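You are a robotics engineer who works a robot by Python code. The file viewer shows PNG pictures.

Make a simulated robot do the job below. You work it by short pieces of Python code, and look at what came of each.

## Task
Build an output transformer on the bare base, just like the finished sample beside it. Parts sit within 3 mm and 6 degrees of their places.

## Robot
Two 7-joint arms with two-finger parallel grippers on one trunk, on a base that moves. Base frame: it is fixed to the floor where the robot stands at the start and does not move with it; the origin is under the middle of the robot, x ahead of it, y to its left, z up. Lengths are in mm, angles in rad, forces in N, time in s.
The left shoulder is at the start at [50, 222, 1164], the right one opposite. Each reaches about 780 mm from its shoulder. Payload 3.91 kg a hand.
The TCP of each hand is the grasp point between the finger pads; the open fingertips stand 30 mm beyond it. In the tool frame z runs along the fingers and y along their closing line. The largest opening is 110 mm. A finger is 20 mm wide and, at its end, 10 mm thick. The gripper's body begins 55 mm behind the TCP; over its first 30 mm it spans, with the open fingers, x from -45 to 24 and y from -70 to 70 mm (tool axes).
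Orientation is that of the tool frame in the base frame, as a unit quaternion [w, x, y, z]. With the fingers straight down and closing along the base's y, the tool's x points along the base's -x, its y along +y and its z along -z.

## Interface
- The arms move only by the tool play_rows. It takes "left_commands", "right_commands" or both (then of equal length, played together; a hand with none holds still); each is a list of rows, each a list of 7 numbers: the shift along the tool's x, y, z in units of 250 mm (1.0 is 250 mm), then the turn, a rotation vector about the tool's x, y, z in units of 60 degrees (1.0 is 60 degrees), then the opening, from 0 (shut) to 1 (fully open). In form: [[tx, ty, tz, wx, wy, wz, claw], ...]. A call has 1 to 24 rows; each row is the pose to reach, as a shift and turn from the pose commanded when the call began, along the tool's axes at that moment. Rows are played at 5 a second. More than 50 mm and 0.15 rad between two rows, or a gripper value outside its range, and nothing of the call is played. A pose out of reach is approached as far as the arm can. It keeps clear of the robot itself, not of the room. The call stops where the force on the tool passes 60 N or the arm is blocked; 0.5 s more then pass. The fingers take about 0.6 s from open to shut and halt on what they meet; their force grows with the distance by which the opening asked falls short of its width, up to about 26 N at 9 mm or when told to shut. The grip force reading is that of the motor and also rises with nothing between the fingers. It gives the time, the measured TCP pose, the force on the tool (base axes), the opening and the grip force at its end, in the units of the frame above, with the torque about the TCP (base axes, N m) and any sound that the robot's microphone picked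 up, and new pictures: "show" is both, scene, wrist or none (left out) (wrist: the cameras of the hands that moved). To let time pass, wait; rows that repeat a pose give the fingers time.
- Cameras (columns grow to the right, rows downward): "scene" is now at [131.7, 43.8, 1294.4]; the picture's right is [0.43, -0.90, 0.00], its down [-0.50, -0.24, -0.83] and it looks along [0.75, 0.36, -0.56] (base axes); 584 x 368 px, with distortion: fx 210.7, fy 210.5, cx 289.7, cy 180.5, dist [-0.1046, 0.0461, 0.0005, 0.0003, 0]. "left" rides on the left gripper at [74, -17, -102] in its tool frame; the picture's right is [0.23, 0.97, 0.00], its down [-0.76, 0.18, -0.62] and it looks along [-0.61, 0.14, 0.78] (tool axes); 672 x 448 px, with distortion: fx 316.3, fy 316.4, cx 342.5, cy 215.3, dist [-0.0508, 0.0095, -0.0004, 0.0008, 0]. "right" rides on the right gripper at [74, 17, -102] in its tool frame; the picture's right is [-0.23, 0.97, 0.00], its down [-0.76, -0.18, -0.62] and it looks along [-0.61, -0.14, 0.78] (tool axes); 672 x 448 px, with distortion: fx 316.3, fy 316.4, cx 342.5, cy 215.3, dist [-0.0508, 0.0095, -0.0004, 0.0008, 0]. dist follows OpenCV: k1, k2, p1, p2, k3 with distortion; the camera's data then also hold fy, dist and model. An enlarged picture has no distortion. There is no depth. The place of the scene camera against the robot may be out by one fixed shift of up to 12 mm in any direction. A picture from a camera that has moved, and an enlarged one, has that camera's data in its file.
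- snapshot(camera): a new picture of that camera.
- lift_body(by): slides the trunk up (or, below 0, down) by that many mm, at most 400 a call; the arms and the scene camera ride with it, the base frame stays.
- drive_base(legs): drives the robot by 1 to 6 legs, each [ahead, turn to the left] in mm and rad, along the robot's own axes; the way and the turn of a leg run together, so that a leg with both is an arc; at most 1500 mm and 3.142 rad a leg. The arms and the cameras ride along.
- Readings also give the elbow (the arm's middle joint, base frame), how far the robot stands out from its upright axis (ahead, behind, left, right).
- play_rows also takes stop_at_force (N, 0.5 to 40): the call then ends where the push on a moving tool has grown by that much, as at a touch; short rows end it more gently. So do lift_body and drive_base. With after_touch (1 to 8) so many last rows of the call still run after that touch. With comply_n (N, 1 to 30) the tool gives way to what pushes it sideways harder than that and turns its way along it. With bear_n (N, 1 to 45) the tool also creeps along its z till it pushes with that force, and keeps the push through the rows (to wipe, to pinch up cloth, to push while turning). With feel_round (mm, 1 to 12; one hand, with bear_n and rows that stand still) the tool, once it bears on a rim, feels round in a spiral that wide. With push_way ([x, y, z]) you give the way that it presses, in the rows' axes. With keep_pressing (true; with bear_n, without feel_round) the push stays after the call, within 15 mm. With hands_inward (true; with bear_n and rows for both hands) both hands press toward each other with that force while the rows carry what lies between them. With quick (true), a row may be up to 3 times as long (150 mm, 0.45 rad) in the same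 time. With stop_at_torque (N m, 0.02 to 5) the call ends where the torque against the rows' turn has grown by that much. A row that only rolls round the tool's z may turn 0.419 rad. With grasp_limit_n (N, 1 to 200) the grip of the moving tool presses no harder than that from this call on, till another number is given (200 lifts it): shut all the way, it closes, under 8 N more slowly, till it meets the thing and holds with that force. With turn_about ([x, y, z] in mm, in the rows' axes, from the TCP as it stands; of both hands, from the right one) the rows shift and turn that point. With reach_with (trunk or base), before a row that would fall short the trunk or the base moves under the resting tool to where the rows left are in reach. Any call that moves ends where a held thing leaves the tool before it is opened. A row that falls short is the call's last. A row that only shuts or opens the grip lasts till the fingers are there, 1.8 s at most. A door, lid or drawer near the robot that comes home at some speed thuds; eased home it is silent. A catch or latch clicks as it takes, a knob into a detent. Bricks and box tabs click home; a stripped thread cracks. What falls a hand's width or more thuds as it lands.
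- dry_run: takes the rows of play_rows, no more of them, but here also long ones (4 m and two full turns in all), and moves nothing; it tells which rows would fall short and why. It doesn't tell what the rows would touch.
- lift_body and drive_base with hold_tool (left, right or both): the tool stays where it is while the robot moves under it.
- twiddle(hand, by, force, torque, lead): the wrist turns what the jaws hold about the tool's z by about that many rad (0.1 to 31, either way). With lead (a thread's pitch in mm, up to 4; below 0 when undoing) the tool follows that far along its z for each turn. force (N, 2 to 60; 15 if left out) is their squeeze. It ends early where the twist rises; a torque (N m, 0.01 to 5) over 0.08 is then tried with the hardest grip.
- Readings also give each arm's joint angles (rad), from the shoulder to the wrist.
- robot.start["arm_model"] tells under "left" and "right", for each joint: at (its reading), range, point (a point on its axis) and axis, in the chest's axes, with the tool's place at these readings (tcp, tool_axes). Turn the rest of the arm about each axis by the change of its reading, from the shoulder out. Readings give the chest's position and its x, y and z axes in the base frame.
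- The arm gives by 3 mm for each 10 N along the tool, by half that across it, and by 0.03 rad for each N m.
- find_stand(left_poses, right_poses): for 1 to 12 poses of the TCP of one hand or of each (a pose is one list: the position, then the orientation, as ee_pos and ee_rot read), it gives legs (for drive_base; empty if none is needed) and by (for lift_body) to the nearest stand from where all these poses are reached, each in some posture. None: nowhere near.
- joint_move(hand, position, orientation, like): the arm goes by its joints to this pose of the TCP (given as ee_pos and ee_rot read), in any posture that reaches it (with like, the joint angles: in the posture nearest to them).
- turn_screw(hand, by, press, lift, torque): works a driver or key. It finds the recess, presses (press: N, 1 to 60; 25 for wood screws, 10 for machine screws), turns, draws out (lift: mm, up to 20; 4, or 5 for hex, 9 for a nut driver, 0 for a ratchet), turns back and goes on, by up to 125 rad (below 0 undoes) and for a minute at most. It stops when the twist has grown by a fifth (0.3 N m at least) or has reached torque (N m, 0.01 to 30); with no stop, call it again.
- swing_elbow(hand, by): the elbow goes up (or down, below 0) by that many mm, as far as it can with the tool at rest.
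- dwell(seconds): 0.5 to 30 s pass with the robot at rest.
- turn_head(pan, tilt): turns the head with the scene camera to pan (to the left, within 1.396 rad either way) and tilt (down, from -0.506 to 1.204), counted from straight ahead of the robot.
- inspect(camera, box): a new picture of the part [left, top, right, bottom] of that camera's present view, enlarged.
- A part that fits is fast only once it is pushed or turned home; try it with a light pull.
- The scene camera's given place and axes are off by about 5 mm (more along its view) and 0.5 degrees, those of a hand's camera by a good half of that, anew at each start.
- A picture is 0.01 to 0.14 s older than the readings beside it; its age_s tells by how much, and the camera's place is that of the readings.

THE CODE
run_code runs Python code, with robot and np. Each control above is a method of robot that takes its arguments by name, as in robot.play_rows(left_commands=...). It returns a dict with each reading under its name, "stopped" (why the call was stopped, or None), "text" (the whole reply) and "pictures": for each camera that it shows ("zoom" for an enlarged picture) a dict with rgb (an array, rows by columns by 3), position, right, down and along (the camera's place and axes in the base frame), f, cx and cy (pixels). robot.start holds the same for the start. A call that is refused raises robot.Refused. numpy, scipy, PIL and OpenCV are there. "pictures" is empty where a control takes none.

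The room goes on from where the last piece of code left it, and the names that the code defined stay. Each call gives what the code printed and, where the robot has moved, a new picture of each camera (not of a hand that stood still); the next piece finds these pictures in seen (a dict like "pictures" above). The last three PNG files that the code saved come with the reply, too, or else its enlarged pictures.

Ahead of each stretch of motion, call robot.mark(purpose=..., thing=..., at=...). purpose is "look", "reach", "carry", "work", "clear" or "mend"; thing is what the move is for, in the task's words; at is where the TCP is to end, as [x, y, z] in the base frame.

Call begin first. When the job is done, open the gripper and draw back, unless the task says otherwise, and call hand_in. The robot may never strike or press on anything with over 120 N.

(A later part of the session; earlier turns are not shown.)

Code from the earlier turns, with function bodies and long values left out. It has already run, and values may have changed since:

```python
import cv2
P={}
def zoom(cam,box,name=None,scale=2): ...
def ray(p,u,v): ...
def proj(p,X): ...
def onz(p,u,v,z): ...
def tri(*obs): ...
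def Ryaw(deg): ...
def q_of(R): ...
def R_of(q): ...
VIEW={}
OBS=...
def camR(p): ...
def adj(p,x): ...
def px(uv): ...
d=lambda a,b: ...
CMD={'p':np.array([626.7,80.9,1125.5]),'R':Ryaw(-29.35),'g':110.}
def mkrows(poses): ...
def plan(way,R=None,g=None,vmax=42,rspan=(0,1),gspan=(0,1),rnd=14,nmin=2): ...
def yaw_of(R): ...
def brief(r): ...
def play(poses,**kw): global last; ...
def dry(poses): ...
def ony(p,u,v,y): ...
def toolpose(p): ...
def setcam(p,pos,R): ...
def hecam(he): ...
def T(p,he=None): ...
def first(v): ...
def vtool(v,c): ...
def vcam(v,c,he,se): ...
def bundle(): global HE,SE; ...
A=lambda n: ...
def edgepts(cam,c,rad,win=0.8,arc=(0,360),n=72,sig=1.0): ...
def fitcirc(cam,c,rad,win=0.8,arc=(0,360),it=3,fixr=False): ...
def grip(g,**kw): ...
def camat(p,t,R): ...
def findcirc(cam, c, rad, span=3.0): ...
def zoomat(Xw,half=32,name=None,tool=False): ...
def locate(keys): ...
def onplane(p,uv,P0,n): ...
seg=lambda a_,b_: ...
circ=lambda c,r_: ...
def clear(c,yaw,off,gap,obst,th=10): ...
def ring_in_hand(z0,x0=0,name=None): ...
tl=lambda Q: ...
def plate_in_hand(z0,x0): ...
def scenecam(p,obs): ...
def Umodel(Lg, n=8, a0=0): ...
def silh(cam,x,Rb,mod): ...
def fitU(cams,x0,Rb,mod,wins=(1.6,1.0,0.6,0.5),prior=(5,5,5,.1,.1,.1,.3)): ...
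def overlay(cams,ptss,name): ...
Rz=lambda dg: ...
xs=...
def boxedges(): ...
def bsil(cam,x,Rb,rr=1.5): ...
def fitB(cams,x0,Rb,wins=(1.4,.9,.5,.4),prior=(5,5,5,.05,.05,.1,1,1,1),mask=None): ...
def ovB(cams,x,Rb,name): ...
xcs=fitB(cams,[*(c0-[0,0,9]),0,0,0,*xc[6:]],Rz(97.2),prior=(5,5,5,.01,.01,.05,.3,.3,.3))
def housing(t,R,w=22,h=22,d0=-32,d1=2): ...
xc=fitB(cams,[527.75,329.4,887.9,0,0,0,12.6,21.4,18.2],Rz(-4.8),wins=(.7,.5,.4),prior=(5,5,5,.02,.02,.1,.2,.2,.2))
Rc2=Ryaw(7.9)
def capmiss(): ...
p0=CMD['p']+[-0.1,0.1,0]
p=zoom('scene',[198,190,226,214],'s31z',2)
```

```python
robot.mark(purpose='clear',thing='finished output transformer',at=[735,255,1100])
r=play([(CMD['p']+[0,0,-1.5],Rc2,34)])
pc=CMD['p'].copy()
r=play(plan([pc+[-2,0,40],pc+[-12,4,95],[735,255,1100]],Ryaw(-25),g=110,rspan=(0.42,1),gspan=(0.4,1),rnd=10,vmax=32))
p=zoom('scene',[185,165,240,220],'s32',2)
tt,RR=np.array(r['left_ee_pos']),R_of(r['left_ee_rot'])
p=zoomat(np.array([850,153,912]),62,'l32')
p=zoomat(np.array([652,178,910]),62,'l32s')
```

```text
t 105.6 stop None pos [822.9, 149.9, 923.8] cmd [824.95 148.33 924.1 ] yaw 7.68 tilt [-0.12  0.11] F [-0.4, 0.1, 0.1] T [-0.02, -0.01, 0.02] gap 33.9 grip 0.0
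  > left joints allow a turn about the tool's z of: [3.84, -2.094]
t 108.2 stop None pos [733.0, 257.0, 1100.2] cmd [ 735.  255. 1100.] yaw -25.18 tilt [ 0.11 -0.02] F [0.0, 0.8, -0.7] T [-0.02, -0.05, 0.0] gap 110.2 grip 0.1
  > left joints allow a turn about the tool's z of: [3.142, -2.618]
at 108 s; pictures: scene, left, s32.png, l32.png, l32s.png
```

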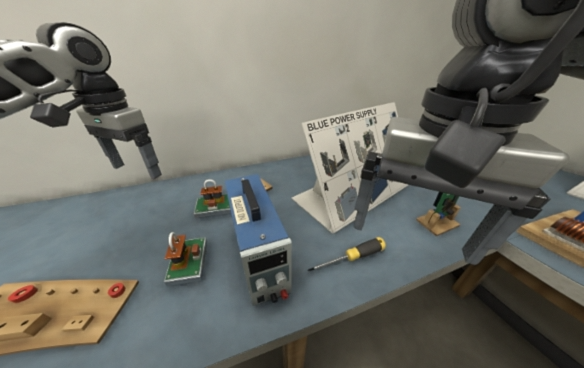

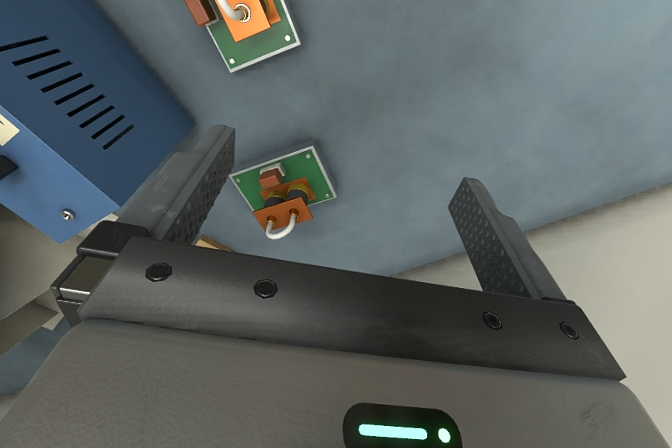

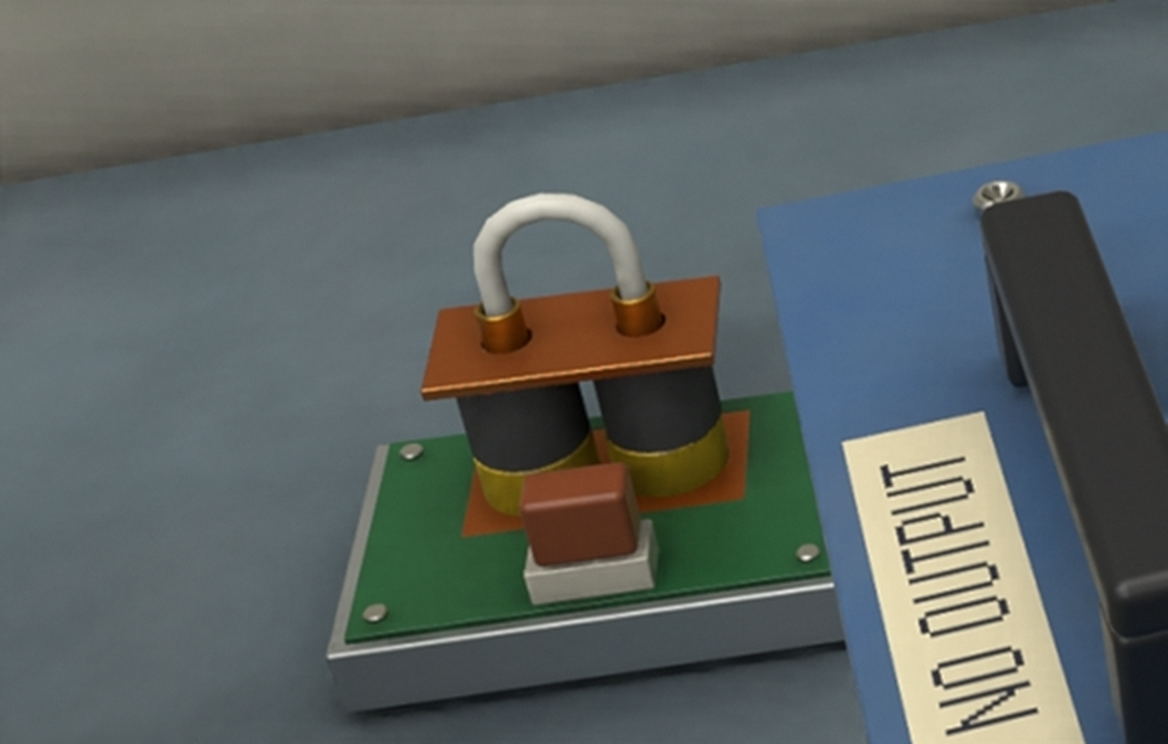

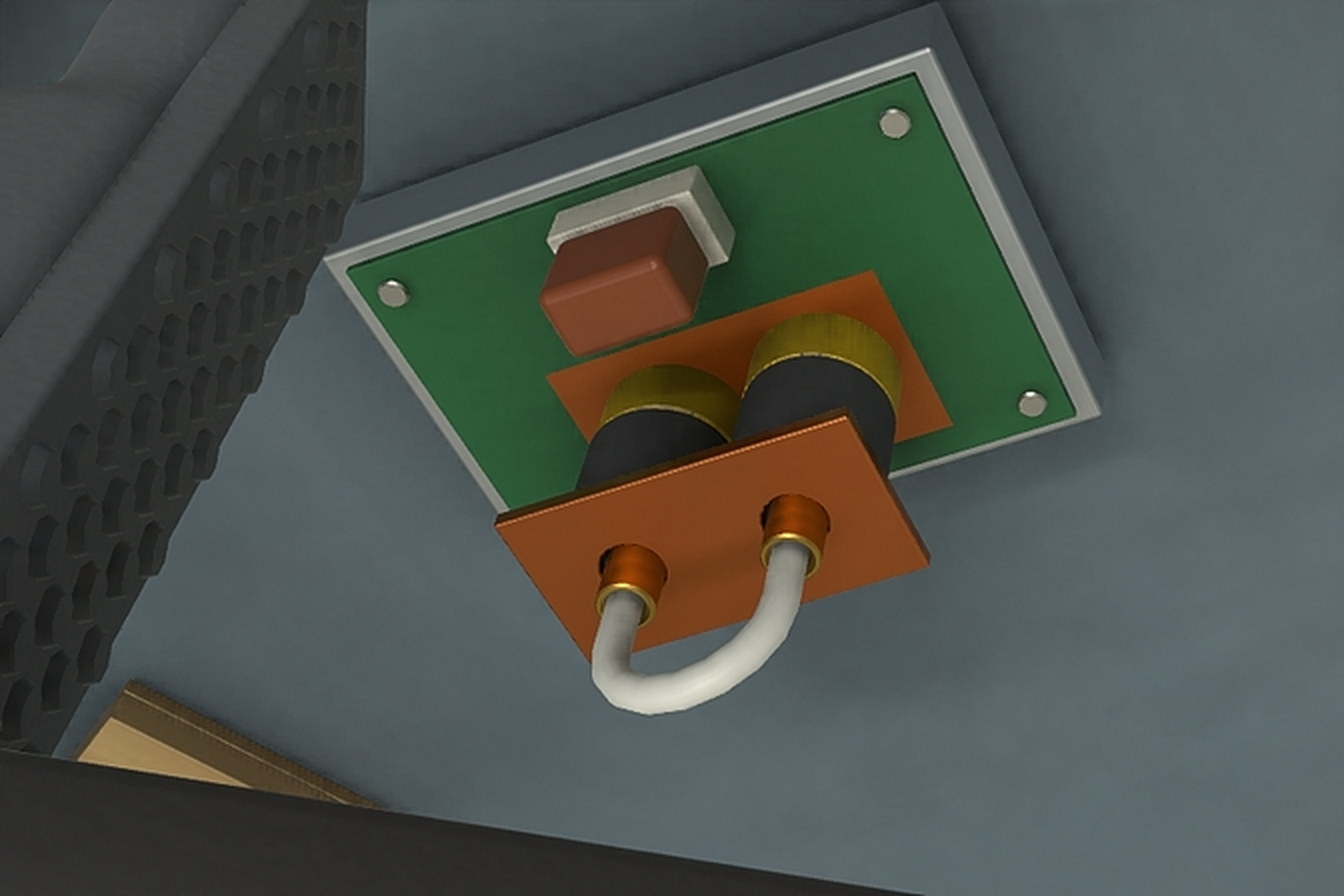

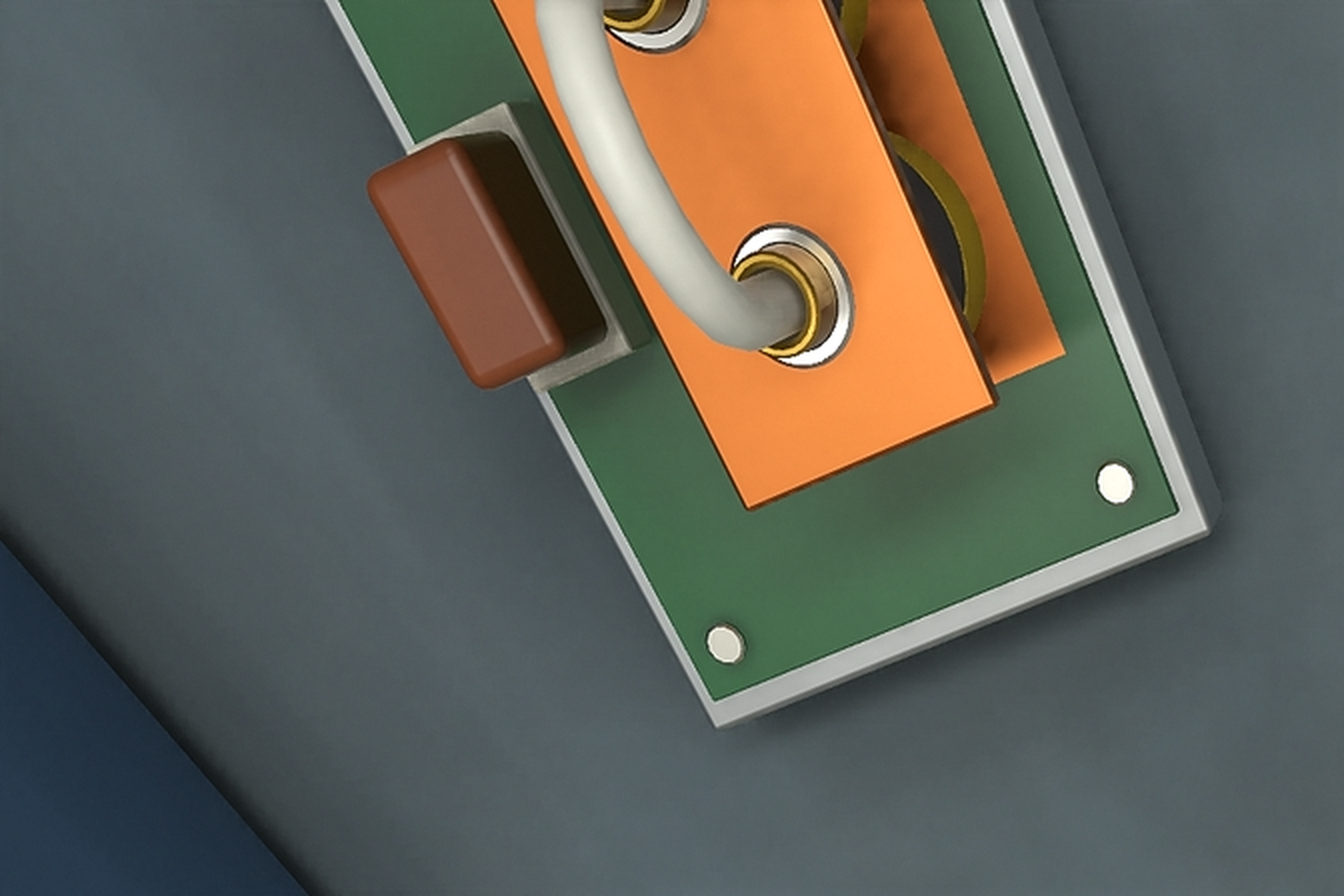

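```python
VIEW['l32']=VIEW['l32s']='L32';VIEW['s32']='S32'
OBS['l32']=dict(b3=(393,294),b4=(895,124),b1=(1032,404),q1=(846,418),q2=(495,524),q4=(926,568))
OBS['l32s']=dict(m3=(724,645),mp3=(748,509),mp4=(994,403))
OBS['s32']=dict(b1=(411,451),b3=(807,552),b4=(375,612),q1=(423,389),q2=(712,354),q4=(439,310))
C,X=bundle()
def frame(o,ex,ey):
    u=X[ex]-X[o];u[2]=0;u/=np.linalg.norm(u);return X[o],np.c_[u,np.cross([0,0,1],u),[0,0,1]]
ob_,Fb=frame('b4','b3','b1');os_,Fs=frame('m2','m3','m1')
inb=lambda Q:(Q-ob_)@Fb;ins=lambda Q:(Q-os_)@Fs
for a_,b_ in (('q1','mp2'),('q2','mp3'),('q4','mp1')): print('plate',inb(X[a_]),ins(X[b_]))
mod=Umodel(6,3);tm=(X['t1']+X['t2'])/2
xb=fitU([A('l32'),A('s32')],[tm[0],tm[1],942,0,0,0,2.85],Rz(98.2),mod,prior=(.7,.7,5,.02,.02,.02,.1))
xs=fitU([A(n) for n in ('l1_sample','s1_sample','s_sample')],xs,Rz(7.2),mod,prior=(.7,.7,5,.02,.02,.02,.1));print('link',inb(xb[:3]),ins(xs[:3]))
hm=(X['h1']+X['h2'])/2
cb_=fitB([A('l32'),A('s32')],[hm[0],hm[1],900,0,0,0,*xc[6:]],Rz(8.2),prior=(2,2,2,.03,.03,.05,.1,.1,.1))
cs_=fitB([A(n) for n in ('l1_sample','s1_sample','s_sample2','l32s')],[*xcs[:3],0,0,0,*xc[6:]],Rz(97.2),prior=(2,2,2,.03,.03,.05,.1,.1,.1));print('cap',inb(cb_[:3]),ins(cs_[:3]))
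p=zoom('scene',[0,268,140,358],'s33',2)
p=zoom('right',[610,185,672,235],'r33',1)
```

```text
res s1_b3 ub1 [ 1.22 -2.75]
HE [ 1.9  -4.54 -1.77] [-0.02 -0.04 -0.04] SE [1.32 2.31 1.98] [0.32 0.34 0.34] [0.1  0.59]
plate [15.78 25.08 39.57] [14.92 25.09 40.34]
plate [76.88 24.74 39.36] [76.39 25.23 39.65]
plate [15.73 55.75 40.17] [15.41 56.3  39.91]
U [861.09 155.57 941.88] rot [0.4  0.28 0.22] rw 2.80 med 0.098 [38, 38]
U [650.53 187.57 942.1 ] rot [ 0.06  0.13 -0.04] rw 2.83 med 0.167 [37, 37, 35]
link [46.37 40.87 58.56] [45.81 40.87 58.64]
box [823.36 150.28 900.  ] rot [-0.43 -1.28 -0.92] dims [12.5  21.67 18.48] med 0.070 [36, 33]
box [655.21 149.95 900.53] rot [-0.12 -0.42  0.12] dims [12.67 21.62 17.83] med 0.094 [36, 36, 36, 36]
cap [46.25  2.78 16.68] [45.79  2.95 17.08]
at 108 s; pictures: s33.png, r33.png
```

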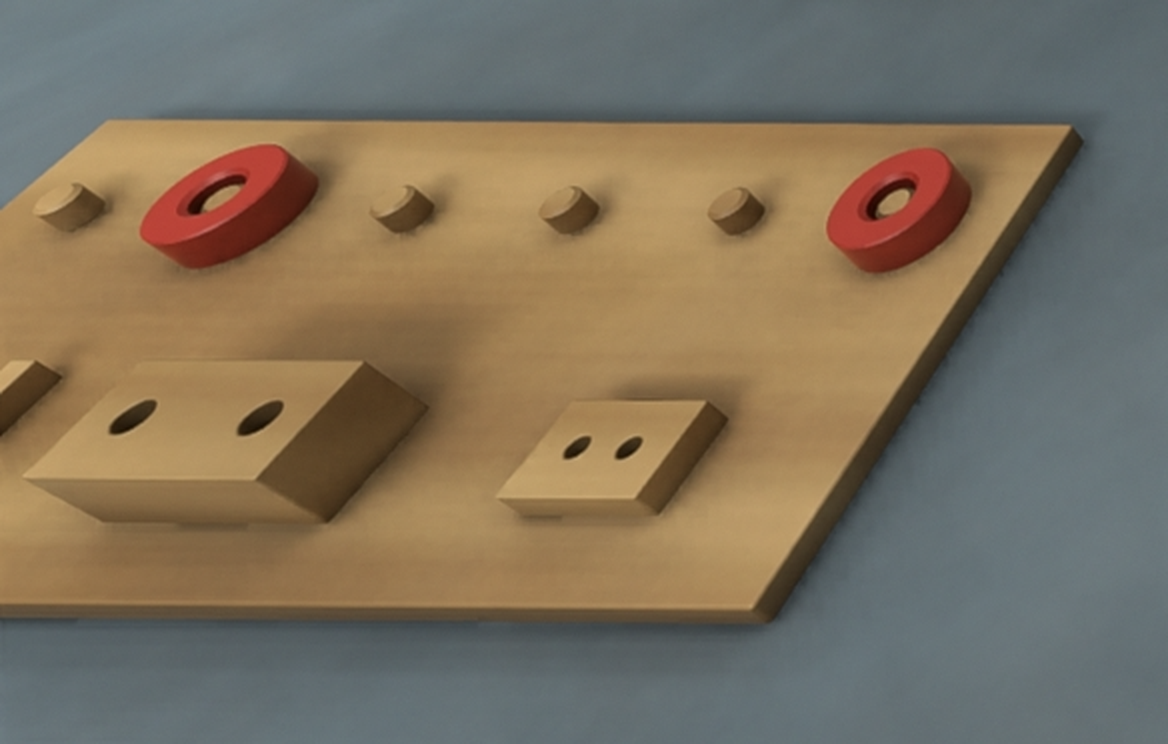

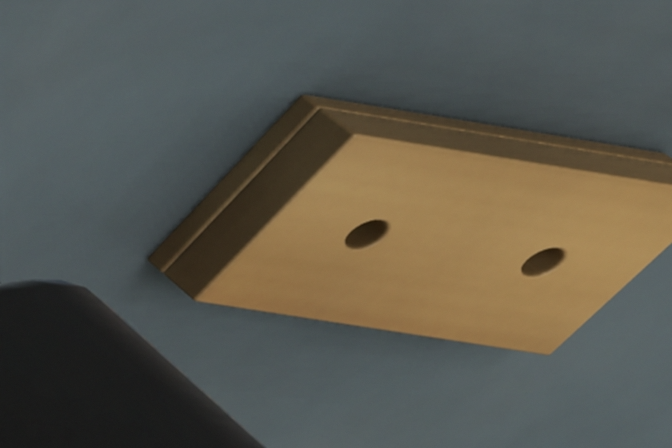

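Request:
hand_in()

```text
Handed in.
```

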